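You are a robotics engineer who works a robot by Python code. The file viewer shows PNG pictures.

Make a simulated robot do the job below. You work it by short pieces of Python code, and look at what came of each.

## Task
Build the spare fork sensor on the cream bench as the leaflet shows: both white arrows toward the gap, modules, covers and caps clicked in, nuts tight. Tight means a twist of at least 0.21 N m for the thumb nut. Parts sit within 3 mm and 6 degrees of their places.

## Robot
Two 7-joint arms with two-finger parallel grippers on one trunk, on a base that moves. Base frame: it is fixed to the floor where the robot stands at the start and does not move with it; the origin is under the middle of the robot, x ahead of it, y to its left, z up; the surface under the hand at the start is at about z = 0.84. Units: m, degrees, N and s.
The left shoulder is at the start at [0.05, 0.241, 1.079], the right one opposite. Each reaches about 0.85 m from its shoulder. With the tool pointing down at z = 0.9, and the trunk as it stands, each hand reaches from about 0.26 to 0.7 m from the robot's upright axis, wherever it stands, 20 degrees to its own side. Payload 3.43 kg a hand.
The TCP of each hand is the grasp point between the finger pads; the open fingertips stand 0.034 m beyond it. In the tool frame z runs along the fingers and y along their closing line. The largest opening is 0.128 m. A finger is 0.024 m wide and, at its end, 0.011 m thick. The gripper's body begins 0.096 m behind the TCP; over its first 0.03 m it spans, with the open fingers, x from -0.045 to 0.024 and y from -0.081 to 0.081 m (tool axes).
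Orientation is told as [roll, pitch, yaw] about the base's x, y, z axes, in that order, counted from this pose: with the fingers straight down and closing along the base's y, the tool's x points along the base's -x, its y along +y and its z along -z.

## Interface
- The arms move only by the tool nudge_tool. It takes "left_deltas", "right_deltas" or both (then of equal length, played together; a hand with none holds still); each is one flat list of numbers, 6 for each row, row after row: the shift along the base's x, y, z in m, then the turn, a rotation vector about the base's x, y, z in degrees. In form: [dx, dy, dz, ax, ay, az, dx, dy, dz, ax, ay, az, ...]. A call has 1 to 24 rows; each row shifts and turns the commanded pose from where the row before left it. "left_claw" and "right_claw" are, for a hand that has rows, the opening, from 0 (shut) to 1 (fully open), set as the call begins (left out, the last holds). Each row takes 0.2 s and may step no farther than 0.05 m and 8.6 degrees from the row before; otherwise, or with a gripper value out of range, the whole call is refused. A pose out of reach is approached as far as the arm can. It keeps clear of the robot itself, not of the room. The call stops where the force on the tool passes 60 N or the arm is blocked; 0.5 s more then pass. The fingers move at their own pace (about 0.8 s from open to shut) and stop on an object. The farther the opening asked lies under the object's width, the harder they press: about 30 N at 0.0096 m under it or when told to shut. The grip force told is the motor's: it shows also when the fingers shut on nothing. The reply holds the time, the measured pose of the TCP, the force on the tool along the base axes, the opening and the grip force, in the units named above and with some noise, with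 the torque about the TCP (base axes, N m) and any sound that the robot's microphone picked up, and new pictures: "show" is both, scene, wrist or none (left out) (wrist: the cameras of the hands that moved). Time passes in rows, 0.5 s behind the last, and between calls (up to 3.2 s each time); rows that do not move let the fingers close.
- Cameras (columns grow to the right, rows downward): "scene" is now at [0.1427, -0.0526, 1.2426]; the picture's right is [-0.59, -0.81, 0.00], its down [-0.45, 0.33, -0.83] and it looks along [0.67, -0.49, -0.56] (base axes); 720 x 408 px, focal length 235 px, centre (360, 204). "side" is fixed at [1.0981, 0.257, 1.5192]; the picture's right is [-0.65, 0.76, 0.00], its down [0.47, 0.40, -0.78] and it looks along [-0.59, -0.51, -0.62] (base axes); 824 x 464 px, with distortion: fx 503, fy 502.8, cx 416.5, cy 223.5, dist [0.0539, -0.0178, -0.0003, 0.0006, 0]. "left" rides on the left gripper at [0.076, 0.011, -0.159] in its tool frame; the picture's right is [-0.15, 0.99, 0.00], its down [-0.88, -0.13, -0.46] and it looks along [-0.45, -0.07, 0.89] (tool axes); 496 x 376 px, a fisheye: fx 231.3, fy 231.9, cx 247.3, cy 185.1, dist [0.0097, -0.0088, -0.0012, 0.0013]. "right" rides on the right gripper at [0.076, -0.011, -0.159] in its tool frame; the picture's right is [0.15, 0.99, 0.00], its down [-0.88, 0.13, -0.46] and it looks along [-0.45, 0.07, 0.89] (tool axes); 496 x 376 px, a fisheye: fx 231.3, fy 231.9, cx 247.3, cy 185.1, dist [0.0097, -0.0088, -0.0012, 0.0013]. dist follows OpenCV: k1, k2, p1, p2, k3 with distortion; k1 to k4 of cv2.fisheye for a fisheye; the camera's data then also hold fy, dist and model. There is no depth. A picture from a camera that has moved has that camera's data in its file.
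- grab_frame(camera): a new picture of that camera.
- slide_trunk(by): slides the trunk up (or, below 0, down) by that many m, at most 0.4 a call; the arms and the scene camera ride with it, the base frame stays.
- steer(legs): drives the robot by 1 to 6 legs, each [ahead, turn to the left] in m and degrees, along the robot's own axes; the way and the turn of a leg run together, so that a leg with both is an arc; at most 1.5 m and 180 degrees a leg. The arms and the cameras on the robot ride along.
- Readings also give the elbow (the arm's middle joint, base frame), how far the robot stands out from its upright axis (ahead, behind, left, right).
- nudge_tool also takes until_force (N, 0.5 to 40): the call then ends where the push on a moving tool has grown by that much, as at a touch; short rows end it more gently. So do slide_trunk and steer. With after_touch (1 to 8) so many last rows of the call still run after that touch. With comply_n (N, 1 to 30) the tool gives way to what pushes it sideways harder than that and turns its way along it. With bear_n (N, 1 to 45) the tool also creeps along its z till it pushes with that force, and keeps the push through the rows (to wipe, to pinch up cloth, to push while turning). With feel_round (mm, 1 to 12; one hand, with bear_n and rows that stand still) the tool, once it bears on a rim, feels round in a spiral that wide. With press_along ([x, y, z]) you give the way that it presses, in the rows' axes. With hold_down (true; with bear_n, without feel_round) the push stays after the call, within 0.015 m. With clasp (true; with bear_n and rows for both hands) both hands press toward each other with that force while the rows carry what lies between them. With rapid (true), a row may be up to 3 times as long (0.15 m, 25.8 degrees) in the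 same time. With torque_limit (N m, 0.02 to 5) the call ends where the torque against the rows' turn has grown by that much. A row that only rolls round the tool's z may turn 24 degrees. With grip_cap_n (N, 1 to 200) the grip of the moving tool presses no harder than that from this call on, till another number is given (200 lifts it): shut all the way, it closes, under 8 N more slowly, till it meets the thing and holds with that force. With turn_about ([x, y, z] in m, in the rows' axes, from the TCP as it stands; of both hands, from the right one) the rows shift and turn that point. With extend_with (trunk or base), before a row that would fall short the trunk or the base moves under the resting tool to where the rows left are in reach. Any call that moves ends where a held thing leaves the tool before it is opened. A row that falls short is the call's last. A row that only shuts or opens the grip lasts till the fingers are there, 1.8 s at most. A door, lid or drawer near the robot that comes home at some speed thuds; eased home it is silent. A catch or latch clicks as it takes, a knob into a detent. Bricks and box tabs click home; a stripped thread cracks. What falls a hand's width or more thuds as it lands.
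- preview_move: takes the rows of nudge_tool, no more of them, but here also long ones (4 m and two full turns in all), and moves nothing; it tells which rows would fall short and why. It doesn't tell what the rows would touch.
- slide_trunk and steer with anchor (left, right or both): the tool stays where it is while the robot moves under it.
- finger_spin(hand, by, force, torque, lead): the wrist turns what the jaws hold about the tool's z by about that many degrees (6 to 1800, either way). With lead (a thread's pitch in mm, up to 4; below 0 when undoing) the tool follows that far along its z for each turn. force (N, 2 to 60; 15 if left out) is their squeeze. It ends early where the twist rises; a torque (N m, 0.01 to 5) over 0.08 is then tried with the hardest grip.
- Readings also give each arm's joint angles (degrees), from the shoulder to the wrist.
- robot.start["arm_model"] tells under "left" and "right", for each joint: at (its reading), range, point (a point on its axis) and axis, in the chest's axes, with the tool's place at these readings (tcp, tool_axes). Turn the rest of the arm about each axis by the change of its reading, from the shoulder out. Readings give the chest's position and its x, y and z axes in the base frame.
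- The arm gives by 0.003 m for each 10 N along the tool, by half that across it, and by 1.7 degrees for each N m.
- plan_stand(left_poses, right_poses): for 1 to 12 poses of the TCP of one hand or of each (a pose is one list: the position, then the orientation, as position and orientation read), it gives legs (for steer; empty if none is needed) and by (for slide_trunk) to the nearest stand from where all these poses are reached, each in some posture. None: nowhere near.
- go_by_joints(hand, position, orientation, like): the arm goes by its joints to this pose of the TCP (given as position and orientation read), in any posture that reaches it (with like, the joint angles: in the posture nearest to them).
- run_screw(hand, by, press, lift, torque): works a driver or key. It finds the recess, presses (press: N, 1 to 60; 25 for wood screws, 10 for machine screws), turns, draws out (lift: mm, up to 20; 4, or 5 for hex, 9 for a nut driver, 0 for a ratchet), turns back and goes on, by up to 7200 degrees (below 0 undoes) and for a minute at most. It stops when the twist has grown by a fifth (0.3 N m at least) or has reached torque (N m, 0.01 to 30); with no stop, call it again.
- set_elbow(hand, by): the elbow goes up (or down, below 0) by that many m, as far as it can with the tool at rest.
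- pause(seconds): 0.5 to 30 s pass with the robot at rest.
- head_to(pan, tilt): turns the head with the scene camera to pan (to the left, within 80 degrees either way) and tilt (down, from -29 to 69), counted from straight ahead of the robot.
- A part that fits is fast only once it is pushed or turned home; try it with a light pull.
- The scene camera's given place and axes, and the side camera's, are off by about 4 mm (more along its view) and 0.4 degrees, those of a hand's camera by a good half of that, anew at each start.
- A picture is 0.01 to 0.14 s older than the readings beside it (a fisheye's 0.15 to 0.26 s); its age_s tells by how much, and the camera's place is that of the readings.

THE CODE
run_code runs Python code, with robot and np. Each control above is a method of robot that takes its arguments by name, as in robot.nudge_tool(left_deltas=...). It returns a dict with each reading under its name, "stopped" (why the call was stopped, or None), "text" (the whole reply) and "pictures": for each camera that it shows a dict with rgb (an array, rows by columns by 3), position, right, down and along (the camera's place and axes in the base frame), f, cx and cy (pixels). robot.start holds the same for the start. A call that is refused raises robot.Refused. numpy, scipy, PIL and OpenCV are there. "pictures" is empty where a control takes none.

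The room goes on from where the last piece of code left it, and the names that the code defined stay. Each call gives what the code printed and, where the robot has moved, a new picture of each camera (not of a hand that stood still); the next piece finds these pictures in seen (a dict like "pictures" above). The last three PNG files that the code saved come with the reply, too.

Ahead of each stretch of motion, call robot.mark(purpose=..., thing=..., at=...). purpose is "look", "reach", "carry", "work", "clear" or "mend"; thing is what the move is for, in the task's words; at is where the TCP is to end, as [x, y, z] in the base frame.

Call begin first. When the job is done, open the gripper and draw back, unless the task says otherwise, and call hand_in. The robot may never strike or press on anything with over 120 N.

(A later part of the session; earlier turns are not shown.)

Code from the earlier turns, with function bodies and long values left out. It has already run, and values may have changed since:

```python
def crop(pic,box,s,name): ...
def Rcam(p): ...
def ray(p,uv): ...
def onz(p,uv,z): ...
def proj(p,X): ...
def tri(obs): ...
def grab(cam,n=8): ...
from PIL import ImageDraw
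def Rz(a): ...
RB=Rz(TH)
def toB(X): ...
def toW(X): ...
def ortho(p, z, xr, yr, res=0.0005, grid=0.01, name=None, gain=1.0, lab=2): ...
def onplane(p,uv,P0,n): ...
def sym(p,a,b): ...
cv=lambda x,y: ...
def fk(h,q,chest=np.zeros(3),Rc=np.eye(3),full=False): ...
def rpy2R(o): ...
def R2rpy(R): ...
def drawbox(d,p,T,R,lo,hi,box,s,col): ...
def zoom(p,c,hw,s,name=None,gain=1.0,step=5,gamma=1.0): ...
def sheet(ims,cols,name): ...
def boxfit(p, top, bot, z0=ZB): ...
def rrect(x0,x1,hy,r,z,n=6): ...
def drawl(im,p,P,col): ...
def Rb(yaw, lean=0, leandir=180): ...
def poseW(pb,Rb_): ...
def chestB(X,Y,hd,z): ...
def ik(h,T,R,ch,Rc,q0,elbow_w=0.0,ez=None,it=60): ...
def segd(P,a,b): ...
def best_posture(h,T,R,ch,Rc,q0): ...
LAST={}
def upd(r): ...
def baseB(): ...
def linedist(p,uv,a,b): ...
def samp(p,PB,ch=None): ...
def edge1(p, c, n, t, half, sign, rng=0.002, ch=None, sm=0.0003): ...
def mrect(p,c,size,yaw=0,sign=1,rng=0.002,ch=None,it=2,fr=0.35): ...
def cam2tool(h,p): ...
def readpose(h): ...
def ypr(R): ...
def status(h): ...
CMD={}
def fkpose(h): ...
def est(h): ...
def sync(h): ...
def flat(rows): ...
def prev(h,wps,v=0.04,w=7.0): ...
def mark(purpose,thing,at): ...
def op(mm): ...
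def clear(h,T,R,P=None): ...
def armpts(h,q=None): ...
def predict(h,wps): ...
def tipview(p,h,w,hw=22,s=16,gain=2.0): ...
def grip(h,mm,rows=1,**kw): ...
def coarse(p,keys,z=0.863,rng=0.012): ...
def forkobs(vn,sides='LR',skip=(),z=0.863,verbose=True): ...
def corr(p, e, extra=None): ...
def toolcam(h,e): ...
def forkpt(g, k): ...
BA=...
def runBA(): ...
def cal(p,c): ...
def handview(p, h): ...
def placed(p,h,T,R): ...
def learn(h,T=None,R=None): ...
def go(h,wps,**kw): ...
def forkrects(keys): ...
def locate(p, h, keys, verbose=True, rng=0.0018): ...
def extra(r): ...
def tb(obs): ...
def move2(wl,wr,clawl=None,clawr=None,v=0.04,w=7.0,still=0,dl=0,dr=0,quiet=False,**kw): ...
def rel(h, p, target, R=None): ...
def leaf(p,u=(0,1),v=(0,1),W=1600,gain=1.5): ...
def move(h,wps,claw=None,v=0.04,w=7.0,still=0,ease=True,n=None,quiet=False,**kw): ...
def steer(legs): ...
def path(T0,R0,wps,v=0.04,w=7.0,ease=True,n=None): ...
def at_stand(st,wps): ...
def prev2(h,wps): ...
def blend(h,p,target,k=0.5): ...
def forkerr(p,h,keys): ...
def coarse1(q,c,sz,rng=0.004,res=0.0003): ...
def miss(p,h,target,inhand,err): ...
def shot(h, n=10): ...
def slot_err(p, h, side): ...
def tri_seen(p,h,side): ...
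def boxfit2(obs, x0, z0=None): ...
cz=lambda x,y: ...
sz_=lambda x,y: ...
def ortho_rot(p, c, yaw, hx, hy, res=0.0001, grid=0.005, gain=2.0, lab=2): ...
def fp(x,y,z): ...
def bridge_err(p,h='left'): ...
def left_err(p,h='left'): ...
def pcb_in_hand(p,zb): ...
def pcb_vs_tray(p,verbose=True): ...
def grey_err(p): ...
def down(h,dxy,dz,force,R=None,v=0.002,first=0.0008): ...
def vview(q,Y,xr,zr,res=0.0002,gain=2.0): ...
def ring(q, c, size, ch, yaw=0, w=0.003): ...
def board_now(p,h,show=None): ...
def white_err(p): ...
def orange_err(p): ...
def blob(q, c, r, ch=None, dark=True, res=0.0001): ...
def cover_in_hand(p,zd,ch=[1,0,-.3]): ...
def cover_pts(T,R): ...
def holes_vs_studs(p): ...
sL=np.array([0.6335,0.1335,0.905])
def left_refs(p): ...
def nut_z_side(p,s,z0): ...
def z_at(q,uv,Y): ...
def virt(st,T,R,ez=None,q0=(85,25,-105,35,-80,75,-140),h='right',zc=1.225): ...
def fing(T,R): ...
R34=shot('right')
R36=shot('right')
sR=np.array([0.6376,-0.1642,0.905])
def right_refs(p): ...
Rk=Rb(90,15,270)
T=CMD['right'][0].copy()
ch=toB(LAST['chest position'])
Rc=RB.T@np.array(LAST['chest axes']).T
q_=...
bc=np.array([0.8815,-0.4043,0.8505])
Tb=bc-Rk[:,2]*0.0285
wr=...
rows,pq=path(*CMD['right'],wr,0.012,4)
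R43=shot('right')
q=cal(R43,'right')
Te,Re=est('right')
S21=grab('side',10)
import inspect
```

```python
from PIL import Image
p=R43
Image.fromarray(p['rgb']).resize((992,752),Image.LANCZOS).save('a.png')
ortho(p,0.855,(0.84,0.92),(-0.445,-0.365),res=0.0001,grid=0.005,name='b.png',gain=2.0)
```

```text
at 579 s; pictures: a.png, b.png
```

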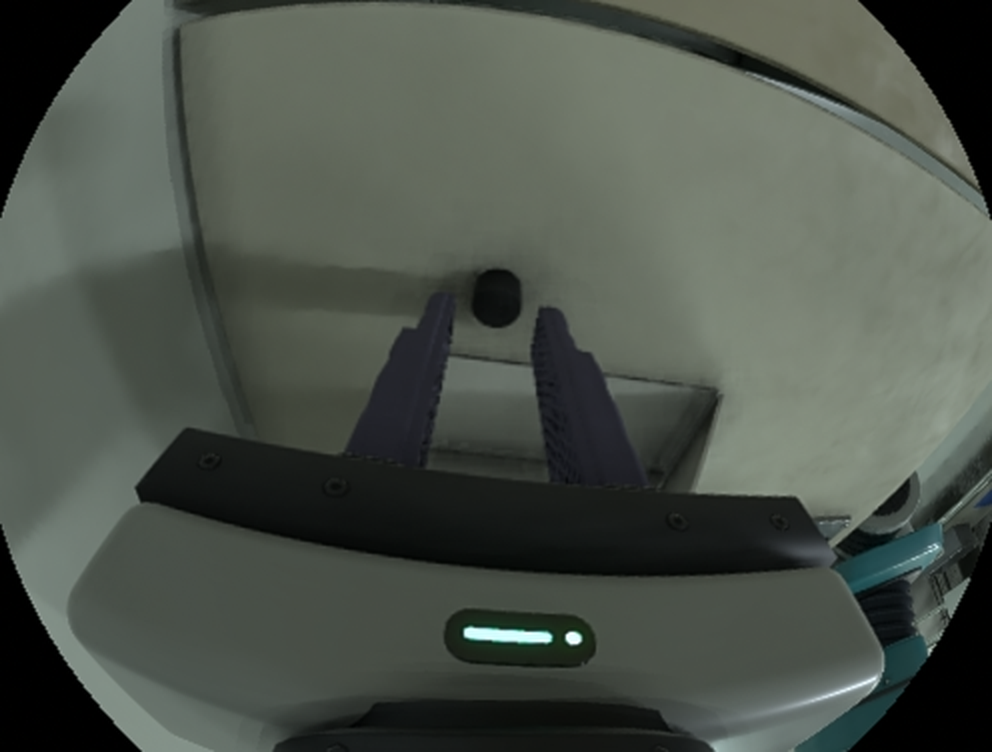

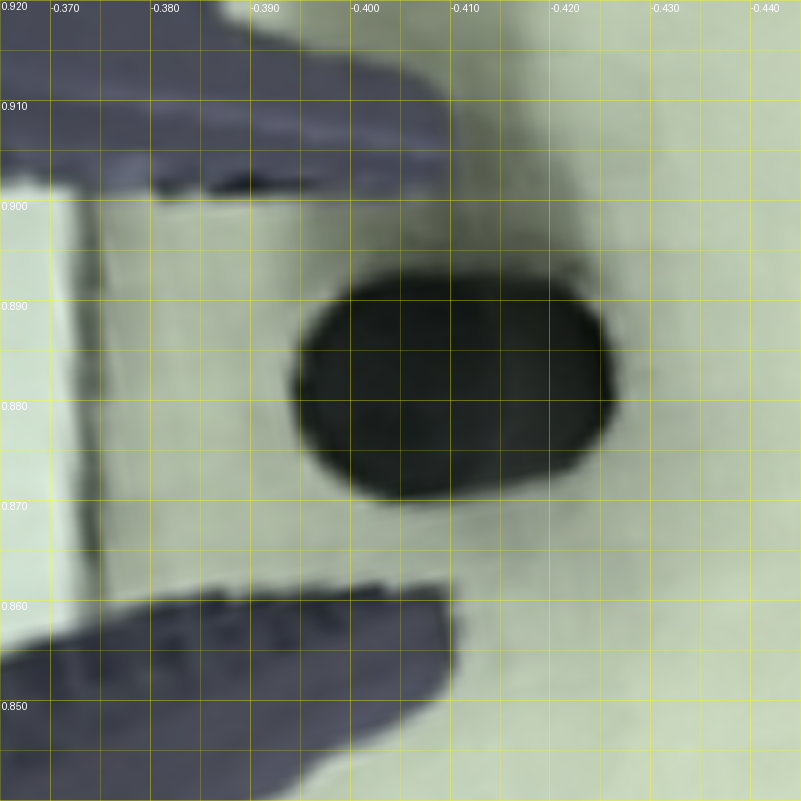

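```python
print(Tb,ypr(Rk))
r=move('right',[(np.array([0.8815,-0.4117,0.878]),Rk)],v=0.012,still=1)
r=grip('right',10,rows=3)
R44=shot('right')
Tg,Rg=est('right'); print(Tg,ypr(Rg))
ortho(R44,0.8565,(0.85,0.91),(-0.435,-0.375),res=0.0001,grid=0.005,name='b.png',gain=2.5)
Image.fromarray(R44['rgb']).resize((992,752),Image.LANCZOS).save('a.png')
```

```text
[ 0.8815 -0.4117  0.878 ] [  0. -15.  90.]
cmd [ 881.5 -411.7  878. ] [  0. -15.  90.] rows 4
right read [ 879.7 -412.6  878.4] [ -0.1 -14.9  90.2] cam [ 880.8 -412.2  879.3] [ -0.08 -14.87  90.03] w 35.8 grip 0.1 F [-0.9 -0.8 -0.1] M [-0.01  0.02 -0.05] q [28.8, 83.3, -45.4, 51.3, -69.0, 75.2, 80.8] elb [ 0.592 -0.425  1.188]
right read [ 879.7 -412.6  878.3] [ -0.1 -14.9  90.2] cam [ 880.8 -412.2  879.2] [ -0.09 -14.87  90.03] w 22.6 grip 29.9 F [-0.1  0.  -0.3] M [ 0.01  0.01 -0.02] q [28.8, 83.3, -45.4, 51.3, -69.1, 75.2, 80.8] elb [ 0.592 -0.425  1.188]
[ 0.8802 -0.4124  0.8788] [ -0.09 -14.88  90.12]
at 581 s; pictures: scene, right, side, b.png, a.png
```

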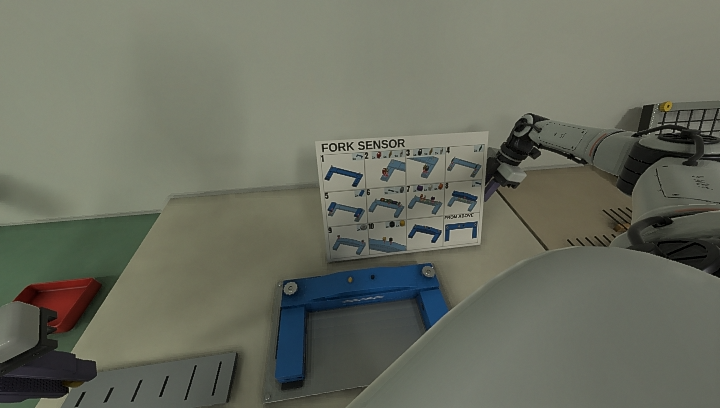

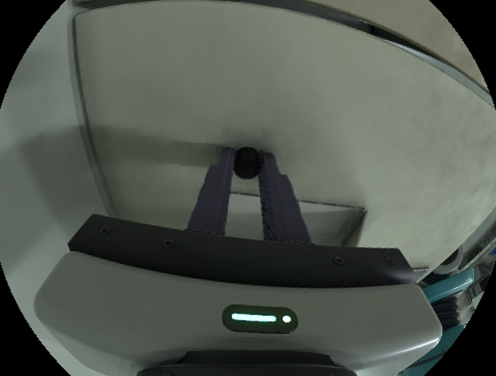

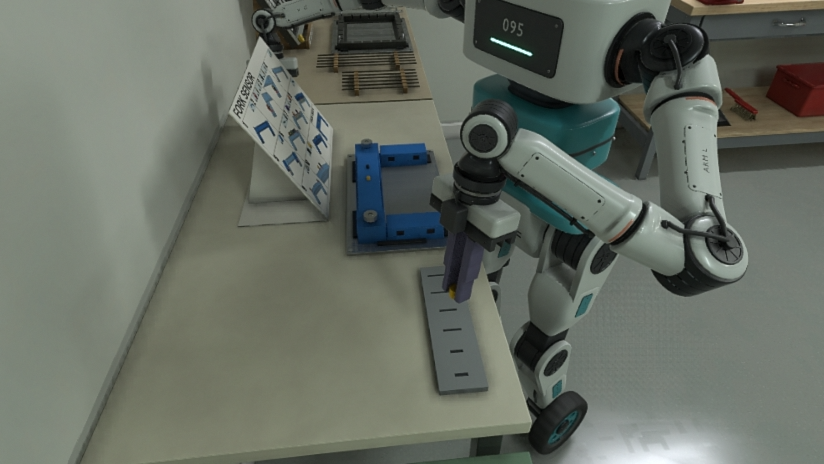

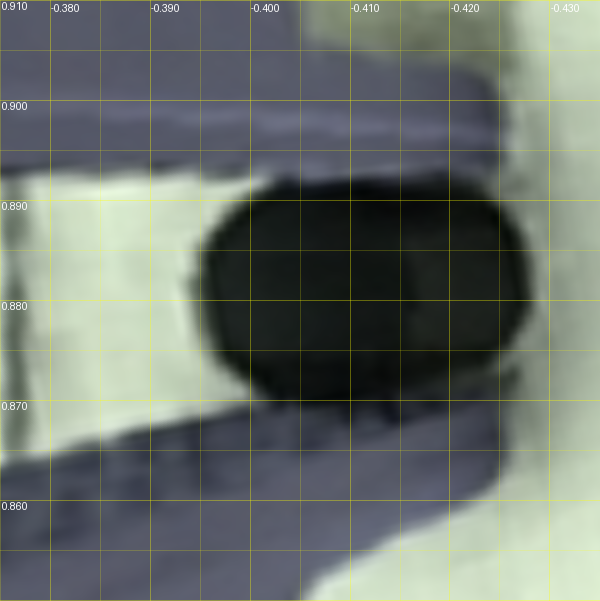

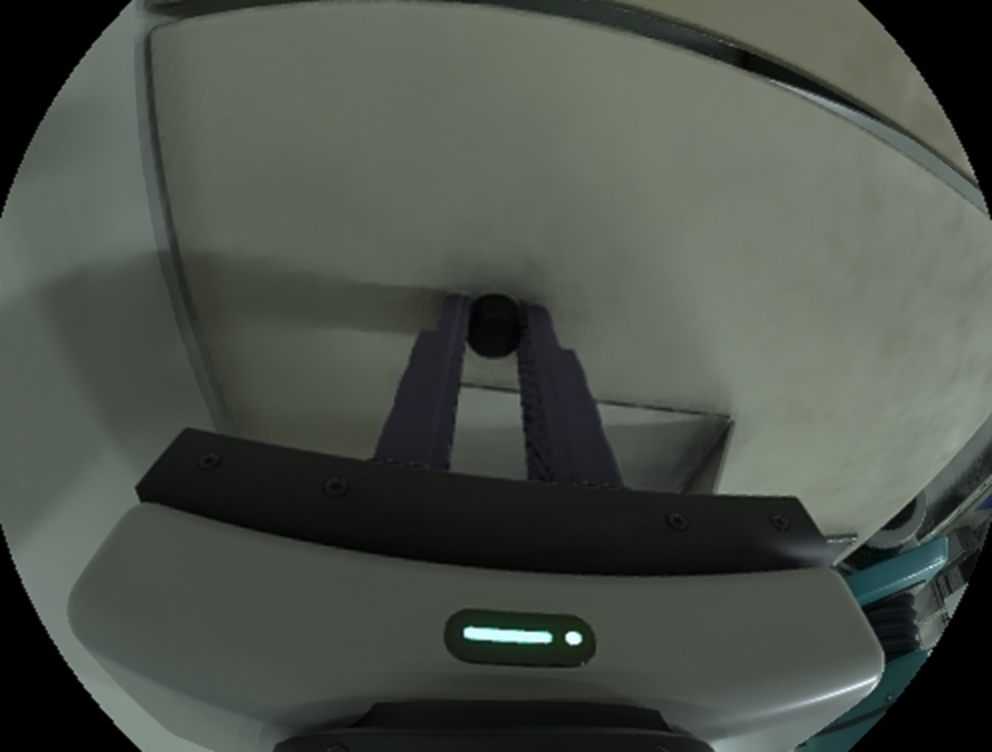

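```python
C=toB(R44['position']); print('cam',C)
# near bottom edge, from the ortho at z=0.8565
P=np.array([0.8808,-0.4279,0.8565]); s=(0.839-C[2])/(P[2]-C[2]); print('bottom near edge',C+(P-C)*s)
ortho(R44,0.839,(0.85,0.91),(-0.43,-0.37),res=0.0001,grid=0.005,name='b.png',gain=4)
for yaw in (135,150,180,210):
    Rp=Rb(yaw,15,yaw+180)
    wps=[(np.array([0.8815,-0.4167,0.914]),Rk),(np.array([0.85,-0.445,0.928]),Rk),(np.array([0.735,-0.43,0.965]),Rk),(np.array([0.662,-0.27,0.985]),Rb(90+(yaw-90)*0.5,15,270+(yaw-90)*0.5)),(np.array([0.64,-0.06,0.985]),Rp),(np.array([0.64,-0.045,0.947]),Rp)]
    print(yaw); prev('right',wps); 
    try: print(predict('right',wps))
    except Exception as e: print(e)
```

```text
cam [ 0.8912 -0.5267  1.0129]
bottom near edge [ 0.8796 -0.4168  0.839 ]
135
every row is in reach
[ 0.882 -0.417  0.914] [ 31.  86. -44.  53. -70.  79.  82.] 0.0 [ 0.591 -0.433  1.205] {'body': (58, 90), 'motor': (46, 137), 'cam': 165, 'wrist': 100, 'forearm': 123}
[ 0.85  -0.445  0.928] [ 28.  95. -54.  58. -56.  74.  77.] 0.0 [ 0.569 -0.448  1.246] {'body': (87, 121), 'motor': (66, 168), 'cam': 188, 'wrist': 127, 'forearm': 158}
[ 0.735 -0.43   0.965] [ 37. 121. -76.  92. -45.  60.  78.] 0.0 [ 0.477 -0.462  1.345] {'body': (86, 236), 'motor': (105, 283), 'cam': 204, 'wrist': 174, 'forearm': 215}
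[ 0.662 -0.27   0.985] [ 35. 126. -62. 126. -58.  55.  91.] 0.0 [ 0.464 -0.451  1.373] {'body': (103, 289), 'motor': (152, 343), 'cam': 132, 'wrist': 193, 'forearm': 223}
[ 0.64  -0.06   0.985] [ 41.  72. -39. 132. -86.  92. 129.] 0.0 [ 0.626 -0.393  1.158] {'body': (121, 305), 'motor': (167, 357), 'cam': 119, 'wrist': 200, 'forearm': 225}
[ 0.64  -0.045  0.947] [ 38.  68. -43. 130. -93.  89. 129.] 0.0 [ 0.629 -0.381  1.136] {'body': (102, 305), 'motor': (148, 357), 'cam': 100, 'wrist': 181, 'forearm': 206}
None
150
every row is in reach
[ 0.882 -0.417  0.914] [ 31.  86. -44.  53. -70.  79.  82.] 0.0 [ 0.591 -0.433  1.205] {'body': (58, 90), 'motor': (46, 137), 'cam': 165, 'wrist': 100, 'forearm': 123}
[ 0.85  -0.445  0.928] [ 28.  95. -54.  58. -56.  74.  77.] 0.0 [ 0.569 -0.448  1.246] {'body': (87, 121), 'motor': (66, 168), 'cam': 188, 'wrist': 127, 'forearm': 158}
[ 0.735 -0.43   0.965] [ 37. 121. -76.  92. -45.  60.  78.] 0.0 [ 0.477 -0.462  1.345] {'body': (86, 236), 'motor': (105, 283), 'cam': 204, 'wrist': 174, 'forearm': 215}
[ 0.662 -0.27   0.985] [ 35. 124. -61. 125. -59.  59.  86.] 0.0 [ 0.469 -0.454  1.365] {'body': (102, 286), 'motor': (150, 340), 'cam': 120, 'wrist': 189, 'forearm': 217}
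[ 0.64  -0.06   0.985] [ 46.  70. -43. 129. -85.  96. 115.] 0.0 [ 0.636 -0.38   1.154] {'body': (127, 309), 'motor': (168, 355), 'cam': 105, 'wrist': 195, 'forearm': 217}
[ 0.64  -0.045  0.947] [ 42.  66. -47. 127. -92.  93. 115.] 0.0 [ 0.639 -0.368  1.134] {'body': (108, 309), 'motor': (148, 355), 'cam': 85, 'wrist': 176, 'forearm': 198}
None
180
every row is in reach
[ 0.882 -0.417  0.914] [ 31.  86. -44.  53. -70.  79.  82.] 0.0 [ 0.591 -0.433  1.205] {'body': (58, 90), 'motor': (46, 137), 'cam': 165, 'wrist': 100, 'forearm': 123}
[ 0.85  -0.445  0.928] [ 28.  95. -54.  58. -56.  74.  77.] 0.0 [ 0.569 -0.448  1.246] {'body': (87, 121), 'motor': (66, 168), 'cam': 188, 'wrist': 127, 'forearm': 158}
[ 0.735 -0.43   0.965] [ 37. 121. -76.  92. -45.  60.  78.] 0.0 [ 0.477 -0.462  1.345] {'body': (86, 236), 'motor': (105, 283), 'cam': 204, 'wrist': 174, 'forearm': 215}
[ 0.662 -0.27   0.985] [ 37. 121. -59. 123. -62.  65.  75.] 0.0 [ 0.481 -0.459  1.35 ] {'body': (102, 283), 'motor': (148, 335), 'cam': 100, 'wrist': 181, 'forearm': 206}
[ 0.64  -0.06   0.985] [ 53.  63. -50. 125. -84. 104.  89.] 0.0 [ 0.657 -0.35   1.147] {'body': (150, 333), 'motor': (173, 360), 'cam': 96, 'wrist': 190, 'forearm': 210}
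[ 0.64  -0.045  0.947] [ 50.  60. -54. 123. -91. 101.  88.] 0.0 [ 0.658 -0.339  1.129] {'body': (131, 333), 'motor': (154, 360), 'cam': 77, 'wrist': 171, 'forearm': 191}
None
210
every row is in reach
[ 0.882 -0.417  0.914] [ 31.  86. -44.  53. -70.  79.  82.] 0.0 [ 0.591 -0.433  1.205] {'body': (58, 90), 'motor': (46, 137), 'cam': 165, 'wrist': 100, 'forearm': 123}
[ 0.85  -0.445  0.928] [ 28.  95. -54.  58. -56.  74.  77.] 0.0 [ 0.569 -0.448  1.246] {'body': (87, 121), 'motor': (66, 168), 'cam': 188, 'wrist': 127, 'forearm': 158}
[ 0.735 -0.43   0.965] [ 37. 121. -76.  92. -45.  60.  78.] 0.0 [ 0.477 -0.462  1.345] {'body': (86, 236), 'motor': (105, 283), 'cam': 204, 'wrist': 174, 'forearm': 215}
[ 0.662 -0.27   0.985] [ 37. 117. -57. 122. -65.  71.  64.] 0.0 [ 0.493 -0.461  1.336] {'body': (108, 287), 'motor': (148, 333), 'cam': 86, 'wrist': 174, 'forearm': 198}
[ 0.64  -0.06   0.985] [ 65.  60. -64. 124. -84. 107.  64.] 0.0 [ 0.676 -0.326  1.164] {'body': (127, 309), 'motor': (168, 355), 'cam': 114, 'wrist': 194, 'forearm': 206}
[ 0.64  -0.045  0.947] [ 61.  57. -67. 121. -90. 103.  63.] 0.0 [ 0.678 -0.313  1.147] {'body': (108, 309), 'motor': (148, 355), 'cam': 95, 'wrist': 176, 'forearm': 195}
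None
at 581 s; pictures: scene, side, b.png
```

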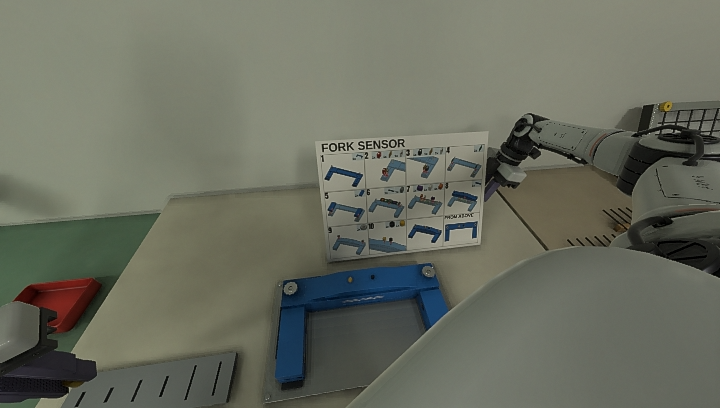

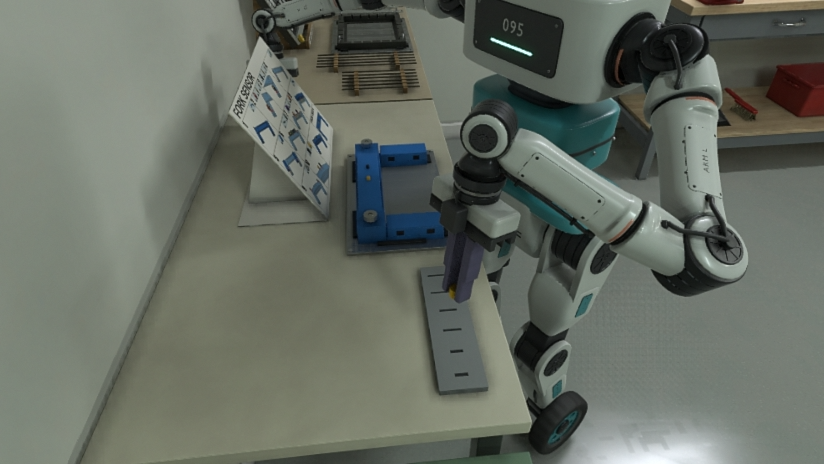

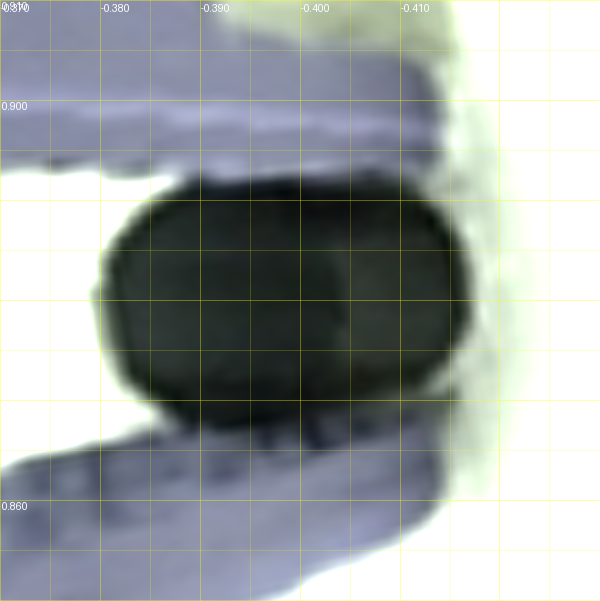

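```python
bcb=Rg.T@(np.array([0.8807,-0.4052,0.839])-Tg); print(bcb)
Rp=Rb(180,14.9,0)
pegB=np.array([0.636,-0.041,0.915])
Th=pegB+[0,0,0.028]-Rp@bcb; print(Th)
mark('carry','black cap',pegB+[0,0,-0.008]-Rp@bcb)
wps=[(np.array([0.8815,-0.4167,0.914]),Rk),(np.array([0.85,-0.445,0.932]),Rk),(np.array([0.735,-0.43,0.968]),Rk),(np.array([0.662,-0.27,0.992]),Rb(135,15,315)),(Th+[0,-0.03,0.012],Rp),(Th,Rp)]
r=move('right',wps,v=0.035,still=3)
R45=shot('right')
Image.fromarray(R45['rgb']).resize((992,752),Image.LANCZOS).save('a.png')
ortho(R45,0.915,(0.59,0.68),(-0.085,0.035),res=0.000125,grid=0.005,name='b.png',gain=2.2)
```

```text
[ 0.0032 -0.0004  0.0403]
[ 0.6432 -0.0414  0.9828]
cmd [643.2 -41.4 982.8] [  0.  -14.9 180. ] rows 24
right read [642.4 -42.9 983.9] [ -0.1 -14.8 179.8] cam [643.7 -44.  982.4] [ -0.1  -14.83 179.82] w 22.6 grip 30.5 F [-0.4  0.1 -0.2] M [-0.02  0.05  0.05] q [49.0, 57.6, -44.9, 123.1, -87.6, 108.6, 90.4] elb [ 0.661 -0.328  1.12 ]
at 586 s; pictures: scene, right, side, a.png, b.png
```

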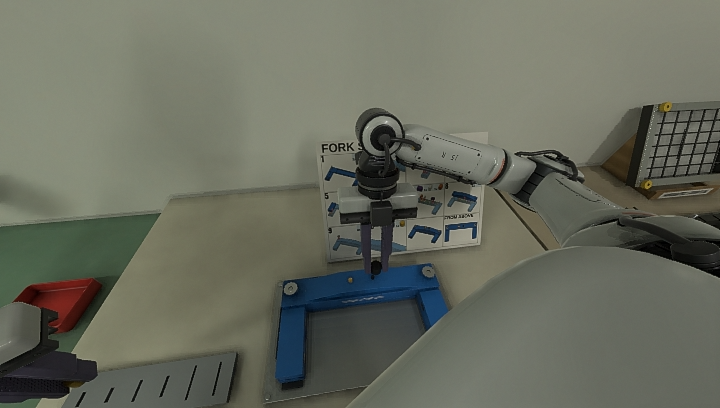

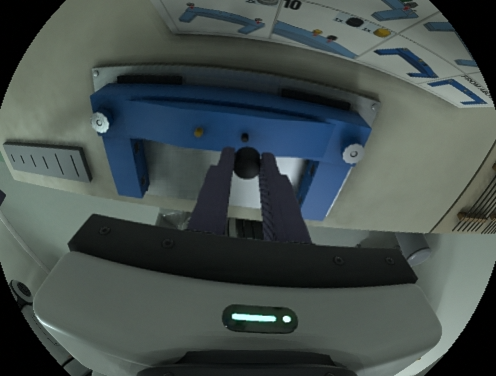

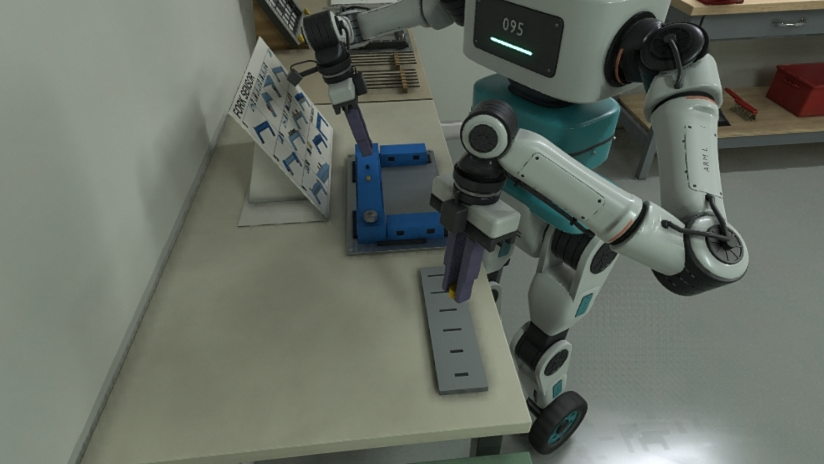

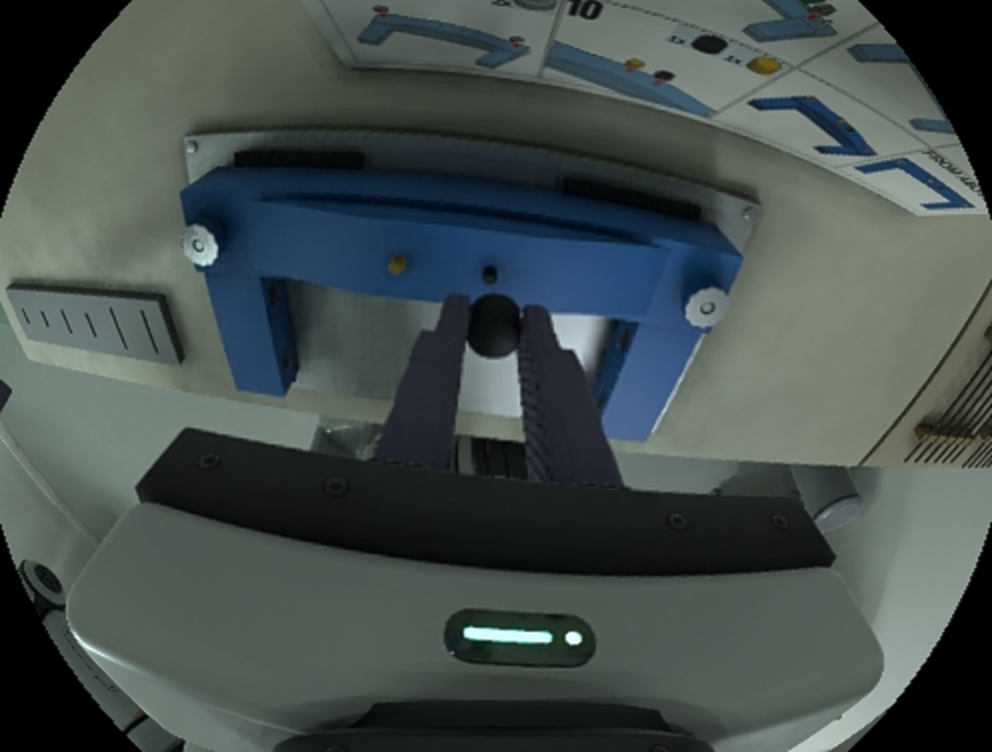

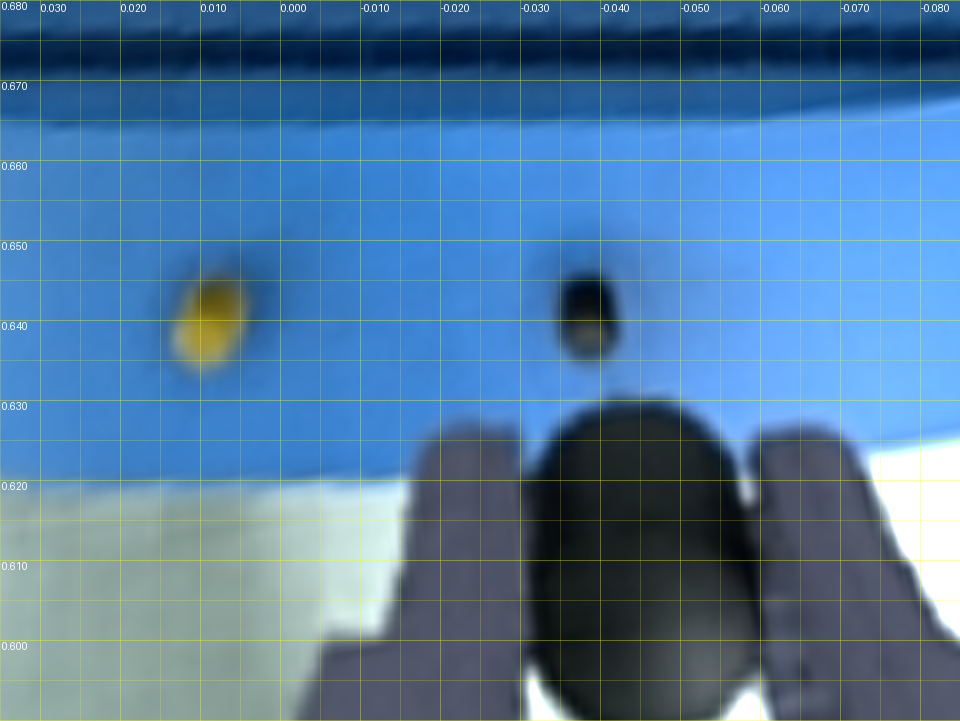

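```python
ks=[k for k in globals() if k[0] in 'RLS' and k[1:].isdigit() and isinstance(globals()[k],dict)]
for k in ks:
    p=globals()[k]
    if int(k[1:])>=28 or k[0]=='S': print(k,toB(p['position']).round(3),end=' | ')
print()
print(sL,sR)
for c,nm in ((np.array([0.635,0.1335,0.906]),'L'),(np.array([0.6376,-0.1642,0.906]),'R')):
    print(nm,blob(R45,c,0.0115,[1,0,0],dark=False))
print(toB(R45['position']))
```

```text
S0 [0.618 0.943 1.519] | S1 [0.618 0.943 1.519] | S3 [0.618 0.943 1.519] | S4 [0.618 0.943 1.519] | S6 [0.618 0.943 1.519] | S5 [0.618 0.943 1.519] | L28 [ 0.508 -0.232  1.072] | L29 [ 0.508 -0.232  1.072] | L30 [ 0.509 -0.236  1.071] | L31 [ 0.509 -0.234  1.072] | L32 [ 0.507 -0.234  1.072] | L33 [0.495 0.416 1.083] | L34 [0.497 0.417 1.052] | L35 [ 0.506 -0.216  1.097] | L36 [ 0.507 -0.215  1.073] | L37 [ 0.507 -0.213  1.07 ] | L38 [ 0.506 -0.215  1.06 ] | L39 [0.431 0.275 1.081] | L40 [0.433 0.272 1.051] | L41 [0.489 0.139 1.092] | L42 [0.489 0.141 1.072] | L43 [0.49  0.141 1.06 ] | L44 [0.432 0.319 1.074] | L45 [0.432 0.316 1.052] | L46 [ 0.492 -0.151  1.09 ] | L47 [ 0.494 -0.151  1.072] | L48 [ 0.491 -0.152  1.06 ] | L49 [0.752 0.238 1.084] | L50 [0.752 0.238 1.084] | L51 [0.749 0.235 1.04 ] | L52 [ 0.623 -0.174  1.081] | L53 [ 0.624 -0.172  1.067] | L54 [ 0.623 -0.173  1.062] | L55 [ 0.624 -0.172  1.063] | L56 [0.826 0.489 1.066] | L57 [0.824 0.485 1.038] | L58 [0.624 0.121 1.082] | L59 [0.626 0.119 1.067] | L60 [0.623 0.119 1.065] | L61 [0.622 0.119 1.06 ] | L62 [0.622 0.119 1.06 ] | L63 [0.772 0.127 1.108] | L64 [0.772 0.127 1.108] | S2 [0.618 0.943 1.519] | L65 [0.675 0.104 1.071] | L66 [0.675 0.104 1.045] | L67 [ 0.625 -0.213  1.071] | L68 [ 0.627 -0.214  1.068] | L69 [ 0.627 -0.214  1.059] | R28 [ 0.715 -0.067  1.074] | L70 [0.812 0.108 1.088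] | R29 [ 0.713 -0.069  1.072] | R30 [ 0.711 -0.068  1.067] | R31 [ 0.712 -0.067  1.067] | R32 [ 0.712 -0.066  1.067] | L71 [0.813 0.103 1.062] | L72 [0.622 0.009 1.092] | L73 [0.624 0.005 1.091] | L74 [0.624 0.007 1.083] | L75 [0.624 0.005 1.084] | L76 [0.575 0.324 1.063] | L77 [0.577 0.319 1.045] | L78 [ 0.622 -0.017  1.074] | L79 [ 0.625 -0.021  1.073] | L80 [ 0.624 -0.021  1.071] | L81 [ 0.625 -0.021  1.07 ] | L82 [ 0.624 -0.021  1.066] | L83 [ 0.625 -0.022  1.069] | L84 [0.881 0.469 1.092] | L85 [0.878 0.471 1.04 ] | L86 [ 0.627 -0.116  1.114] | S7 [0.618 0.943 1.519] | L87 [ 0.626 -0.119  1.085] | S8 [0.618 0.943 1.519] | L88 [ 0.624 -0.117  1.084] | S9 [0.618 0.943 1.519] | L89 [ 0.625 -0.118  1.065] | S10 [0.618 0.943 1.519] | L90 [ 0.626 -0.118  1.063] | S11 [0.618 0.943 1.519] | L91 [0.93  0.157 1.061] | L92 [0.932 0.158 1.036] | L93 [0.623 0.057 1.126] | L94 [0.624 0.057 1.105] | L95 [0.624 0.058 1.094] | S12 [0.618 0.943 1.519] | L96 [0.623 0.057 1.093] | S13 [0.618 0.943 1.519] | L97 [0.596 0.196 1.09 ] | S14 [0.618 0.943 1.519] | L98 [0.561 0.124 1.089] | S15 [0.618 0.943 1.519] | L99 [0.88  0.123 1.048] | S16 [0.618 0.943 1.519] | L100 [0.881 0.123 1.024] | R33 [ 0.837 -0.184  1.288] | S17 [0.618 0.943 1.519] | R34 [ 0.979 -0.388  1.105] | R35 [ 0.981 -0.388  1.058] | R36 [ 0.983 -0.39   1.039] | R37 [ 0.623 -0.086  1.13 ] | R38 [ 0.627 -0.086  1.109] | R39 [ 0.625 -0.087  1.096] | S18 [0.618 0.943 1.519] | R40 [ 0.626 -0.089  1.094] | R41 [ 0.672 -0.234  1.088] | S19 [0.618 0.943 1.519] | R42 [ 0.678 -0.1    1.088] | S20 [0.618 0.943 1.519] | R43 [ 0.892 -0.526  1.035] | S21 [0.618 0.943 1.519] | R44 [ 0.891 -0.527  1.013] | R45 [ 0.757 -0.033  1.117] | 
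[0.6335 0.1335 0.905 ] [ 0.6376 -0.1642  0.905 ]
L (array([0.6337, 0.1361, 0.906 ]), np.float64(0.02594796378618556))
R (array([ 0.6374, -0.1684,  0.906 ]), np.float64(0.029131931356565565))
[ 0.7572 -0.0331  1.1175]
at 586 s; pictures: none, as the robot has not moved
```

```python
ims=[]
for k in ['L93','L94','L96','L97','L98','R37','R38','R40','R41','R42','R45','R33']:
    p=globals()[k]
    im=ortho(p,0.915,(0.615,0.66),(-0.06,0.03),res=0.0002,grid=0.005,gain=2.0)
    ImageDraw.Draw(im).text((200,200),k+str(toB(p['position']).round(3)),fill=(255,0,0))
    ims.append(im)
sheet(ims,3,'a.png')
```

```text
at 586 s; pictures: a.png
```

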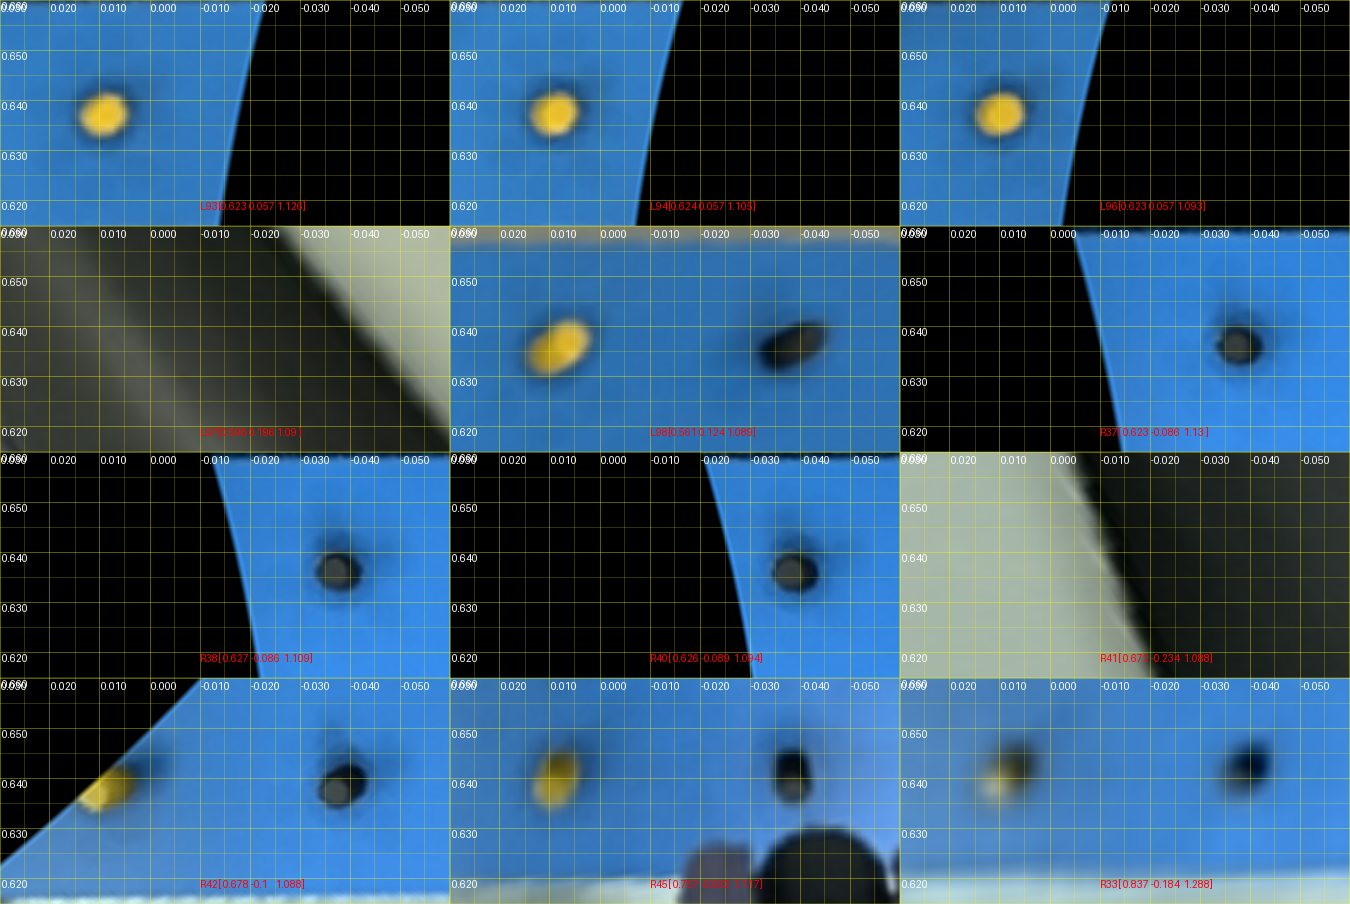

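```python
ims=[]
for k in ['L94','L96','L98','R38','R40','R42','R45','R33']:
    p=cal(globals()[k],'left' if k[0]=='L' else 'right')
    im=ortho(p,0.915,(0.615,0.66),(-0.06,0.03),res=0.0002,grid=0.005,gain=2.0)
    ImageDraw.Draw(im).text((200,200),k+str(toB(p['position']).round(3)),fill=(255,0,0))
    ims.append(im)
sheet(ims,3,'a.png')
q=cal(R45,'right')
for c,nm in ((np.array([0.635,0.1335,0.906]),'L'),(np.array([0.6376,-0.1642,0.906]),'R')):
    print(nm,blob(q,c,0.0125,[1,0,0],dark=False))
q4=cal(R44,'right')
sheet([ortho(q4,0.839,(0.86,0.90),(-0.43,-0.37),res=0.0001,grid=0.005,gain=4),ortho(q4,0.8565,(0.86,0.90),(-0.435,-0.375),res=0.0001,grid=0.005,gain=4)],2,'b.png')
print(BA['e'])
```

```text
L (array([0.6313, 0.1363, 0.906 ]), np.float64(0.027463907022821483))
R (array([ 0.6352, -0.1711,  0.906 ]), np.float64(0.03260505430550155))
{'right': array([-0.0001,  0.0005,  0.001 , -0.0035,  0.0024,  0.0011]), 'left': array([ 0.0018, -0.0006, -0.0009, -0.0013,  0.0037,  0.0006]), 'scene': array([ 0.0001, -0.0009,  0.0072, -0.0015,  0.0051, -0.0105]), 'side': array([ 0.0004,  0.0003,  0.002 , -0.0013, -0.0046,  0.0035])}
at 586 s; pictures: a.png, b.png
```

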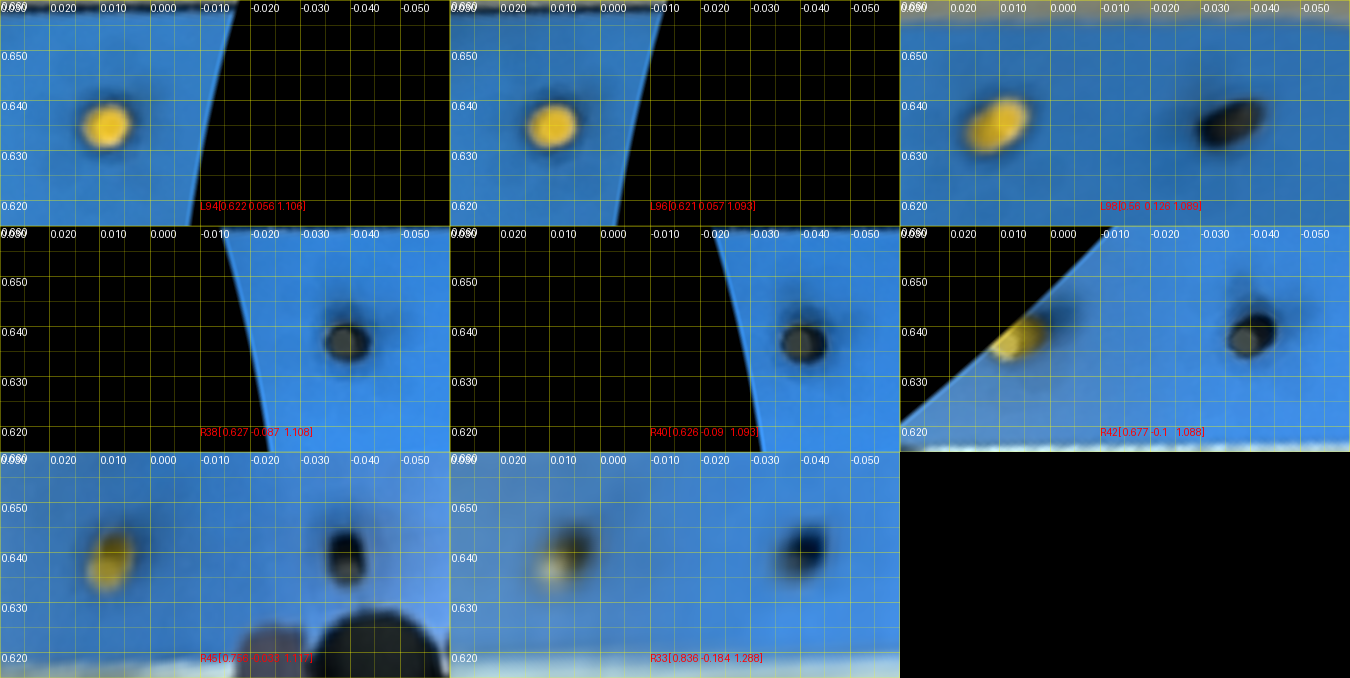

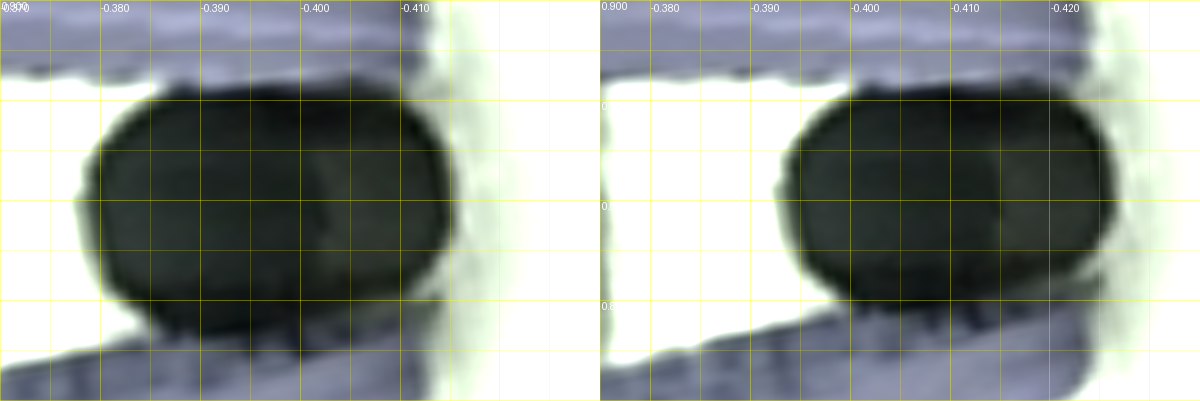

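```python
T4,R4=cam2tool('right',R44); bcb=R4.T@(np.array([0.8801,-0.4040,0.839])-T4); print(bcb)
T5,R5=cam2tool('right',R45); print('cap bottom now',T5+R5@bcb)
pegB=np.array([0.6364,-0.0392,0.915])
d=pegB+[0,0,0.0025]-(T5+R5@bcb); print(d, CMD['right'][0]-T5)
refY=blob(q,np.array([0.6385,0.008,0.915]),0.005,[1,.5,-1],dark=False); print(refY)
Tn=T5+d+0.5*(CMD['right'][0]-T5)*[1,1,0]; print(Tn)
r=move('right',[(Tn+[0,0,0.008],Rp),(Tn,Rp)],v=0.01,still=3)
R46=shot('right'); q6=cal(R46,'right')
print(blob(q6,np.array([0.6385,0.008,0.915]),0.005,[1,.5,-1],dark=False))
T6,R6=cam2tool('right',R46); print('cap bottom now',T6+R6@bcb)
ortho(q6,0.915,(0.59,0.68),(-0.085,0.035),res=0.000125,grid=0.005,name='b.png',gain=2.2)
```

```text
[0.0021 0.0002 0.0406]
cap bottom now [ 0.6347 -0.0435  0.9434]
[ 0.0017  0.0043 -0.0259] [ 0.0002  0.002  -0.0004]
(array([0.6377, 0.0079, 0.915 ]), np.float64(0.009318114036312051))
[ 0.6449 -0.0381  0.9573]
cmd [644.9 -38.1 957.3] [  0.  -14.9 180. ] rows 7
right read [644.7 -39.7 956. ] [ -0.1 -14.8 179.8] cam [646.4 -39.2 957. ] [ -0.03 -14.82 179.84] w 22.6 grip 30.3 F [ 0.   0.  -1.1] M [ 0.01  0.01 -0.02] q [49.7, 58.6, -50.9, 121.8, -90.2, 103.6, 88.5] elb [ 0.66  -0.333  1.12 ]
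(array([0.6379, 0.0082, 0.915 ]), np.float64(0.009339117490784489))
cap bottom now [ 0.6372 -0.0396  0.9167]
at 587 s; pictures: scene, right, side, b.png
```

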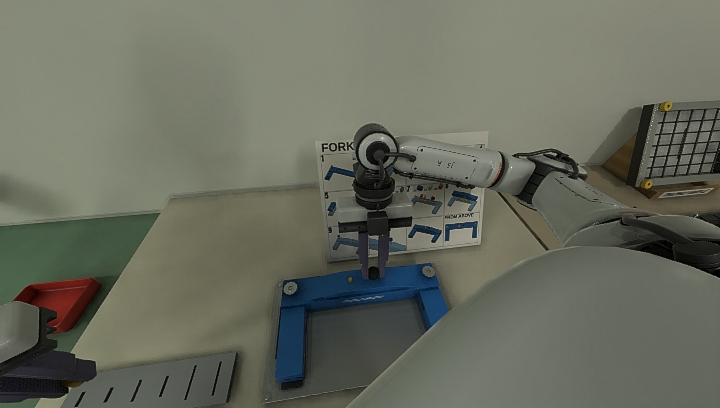

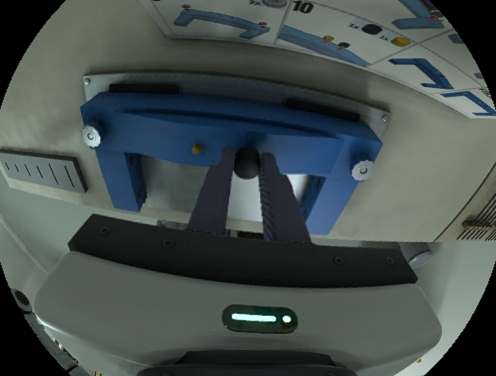

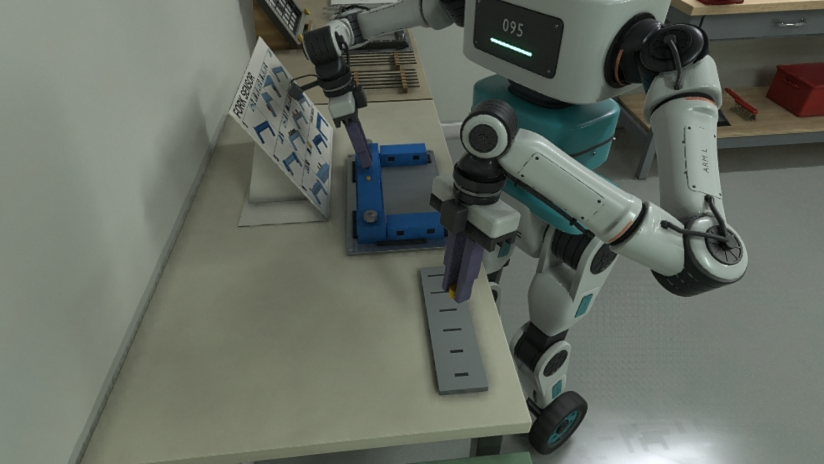

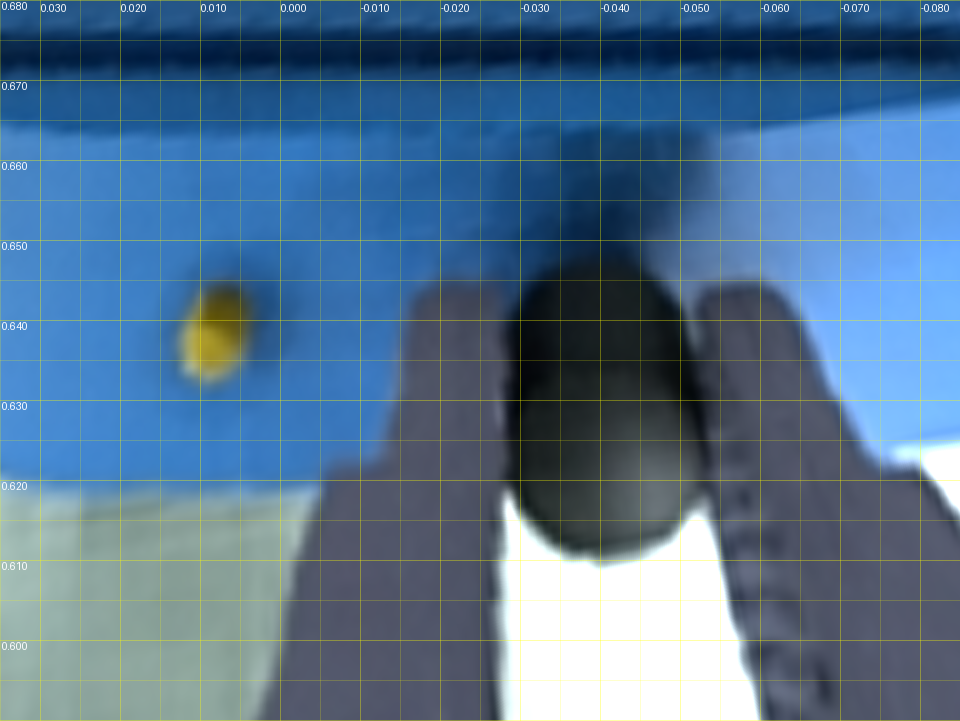

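```python
mark('work','black cap',pegB+[0,0,-0.008]-Rp@bcb)
r=down('right',np.array([-0.0005,0.0006]),0.013,8)
print(r['stopped']); T,R=est('right'); print('cap bottom',T+R@bcb)
```

```text
['heard: snap', "stopped in row 7 (right hand): the force on the tool changed by as much as was asked; the commanded pose now lies on the row's line, as far along as the tool got"]
cmd [643.9 -39.3 947.4] [ -0.09 -14.81 179.82] rows 7
right read [642.3 -39.9 947.6] [ -0.1 -14.8 179.8] cam [645.6 -38.7 947.1] [ -0.08 -14.81 179.83] w 22.6 grip 29.9 F [ 0.9 -1.4 -0.9] M [-0.01  0.04  0.04] q [48.6, 58.5, -51.5, 121.6, -91.5, 102.6, 88.0] elb [ 0.658 -0.33   1.121]
stopped in row 7 (right hand): the force on the tool changed by as much as was asked; the commanded pose now lies on the row's line, as far along as the tool got
cap bottom [ 0.6355 -0.0394  0.9076]
at 590 s; pictures: scene, right, side
```

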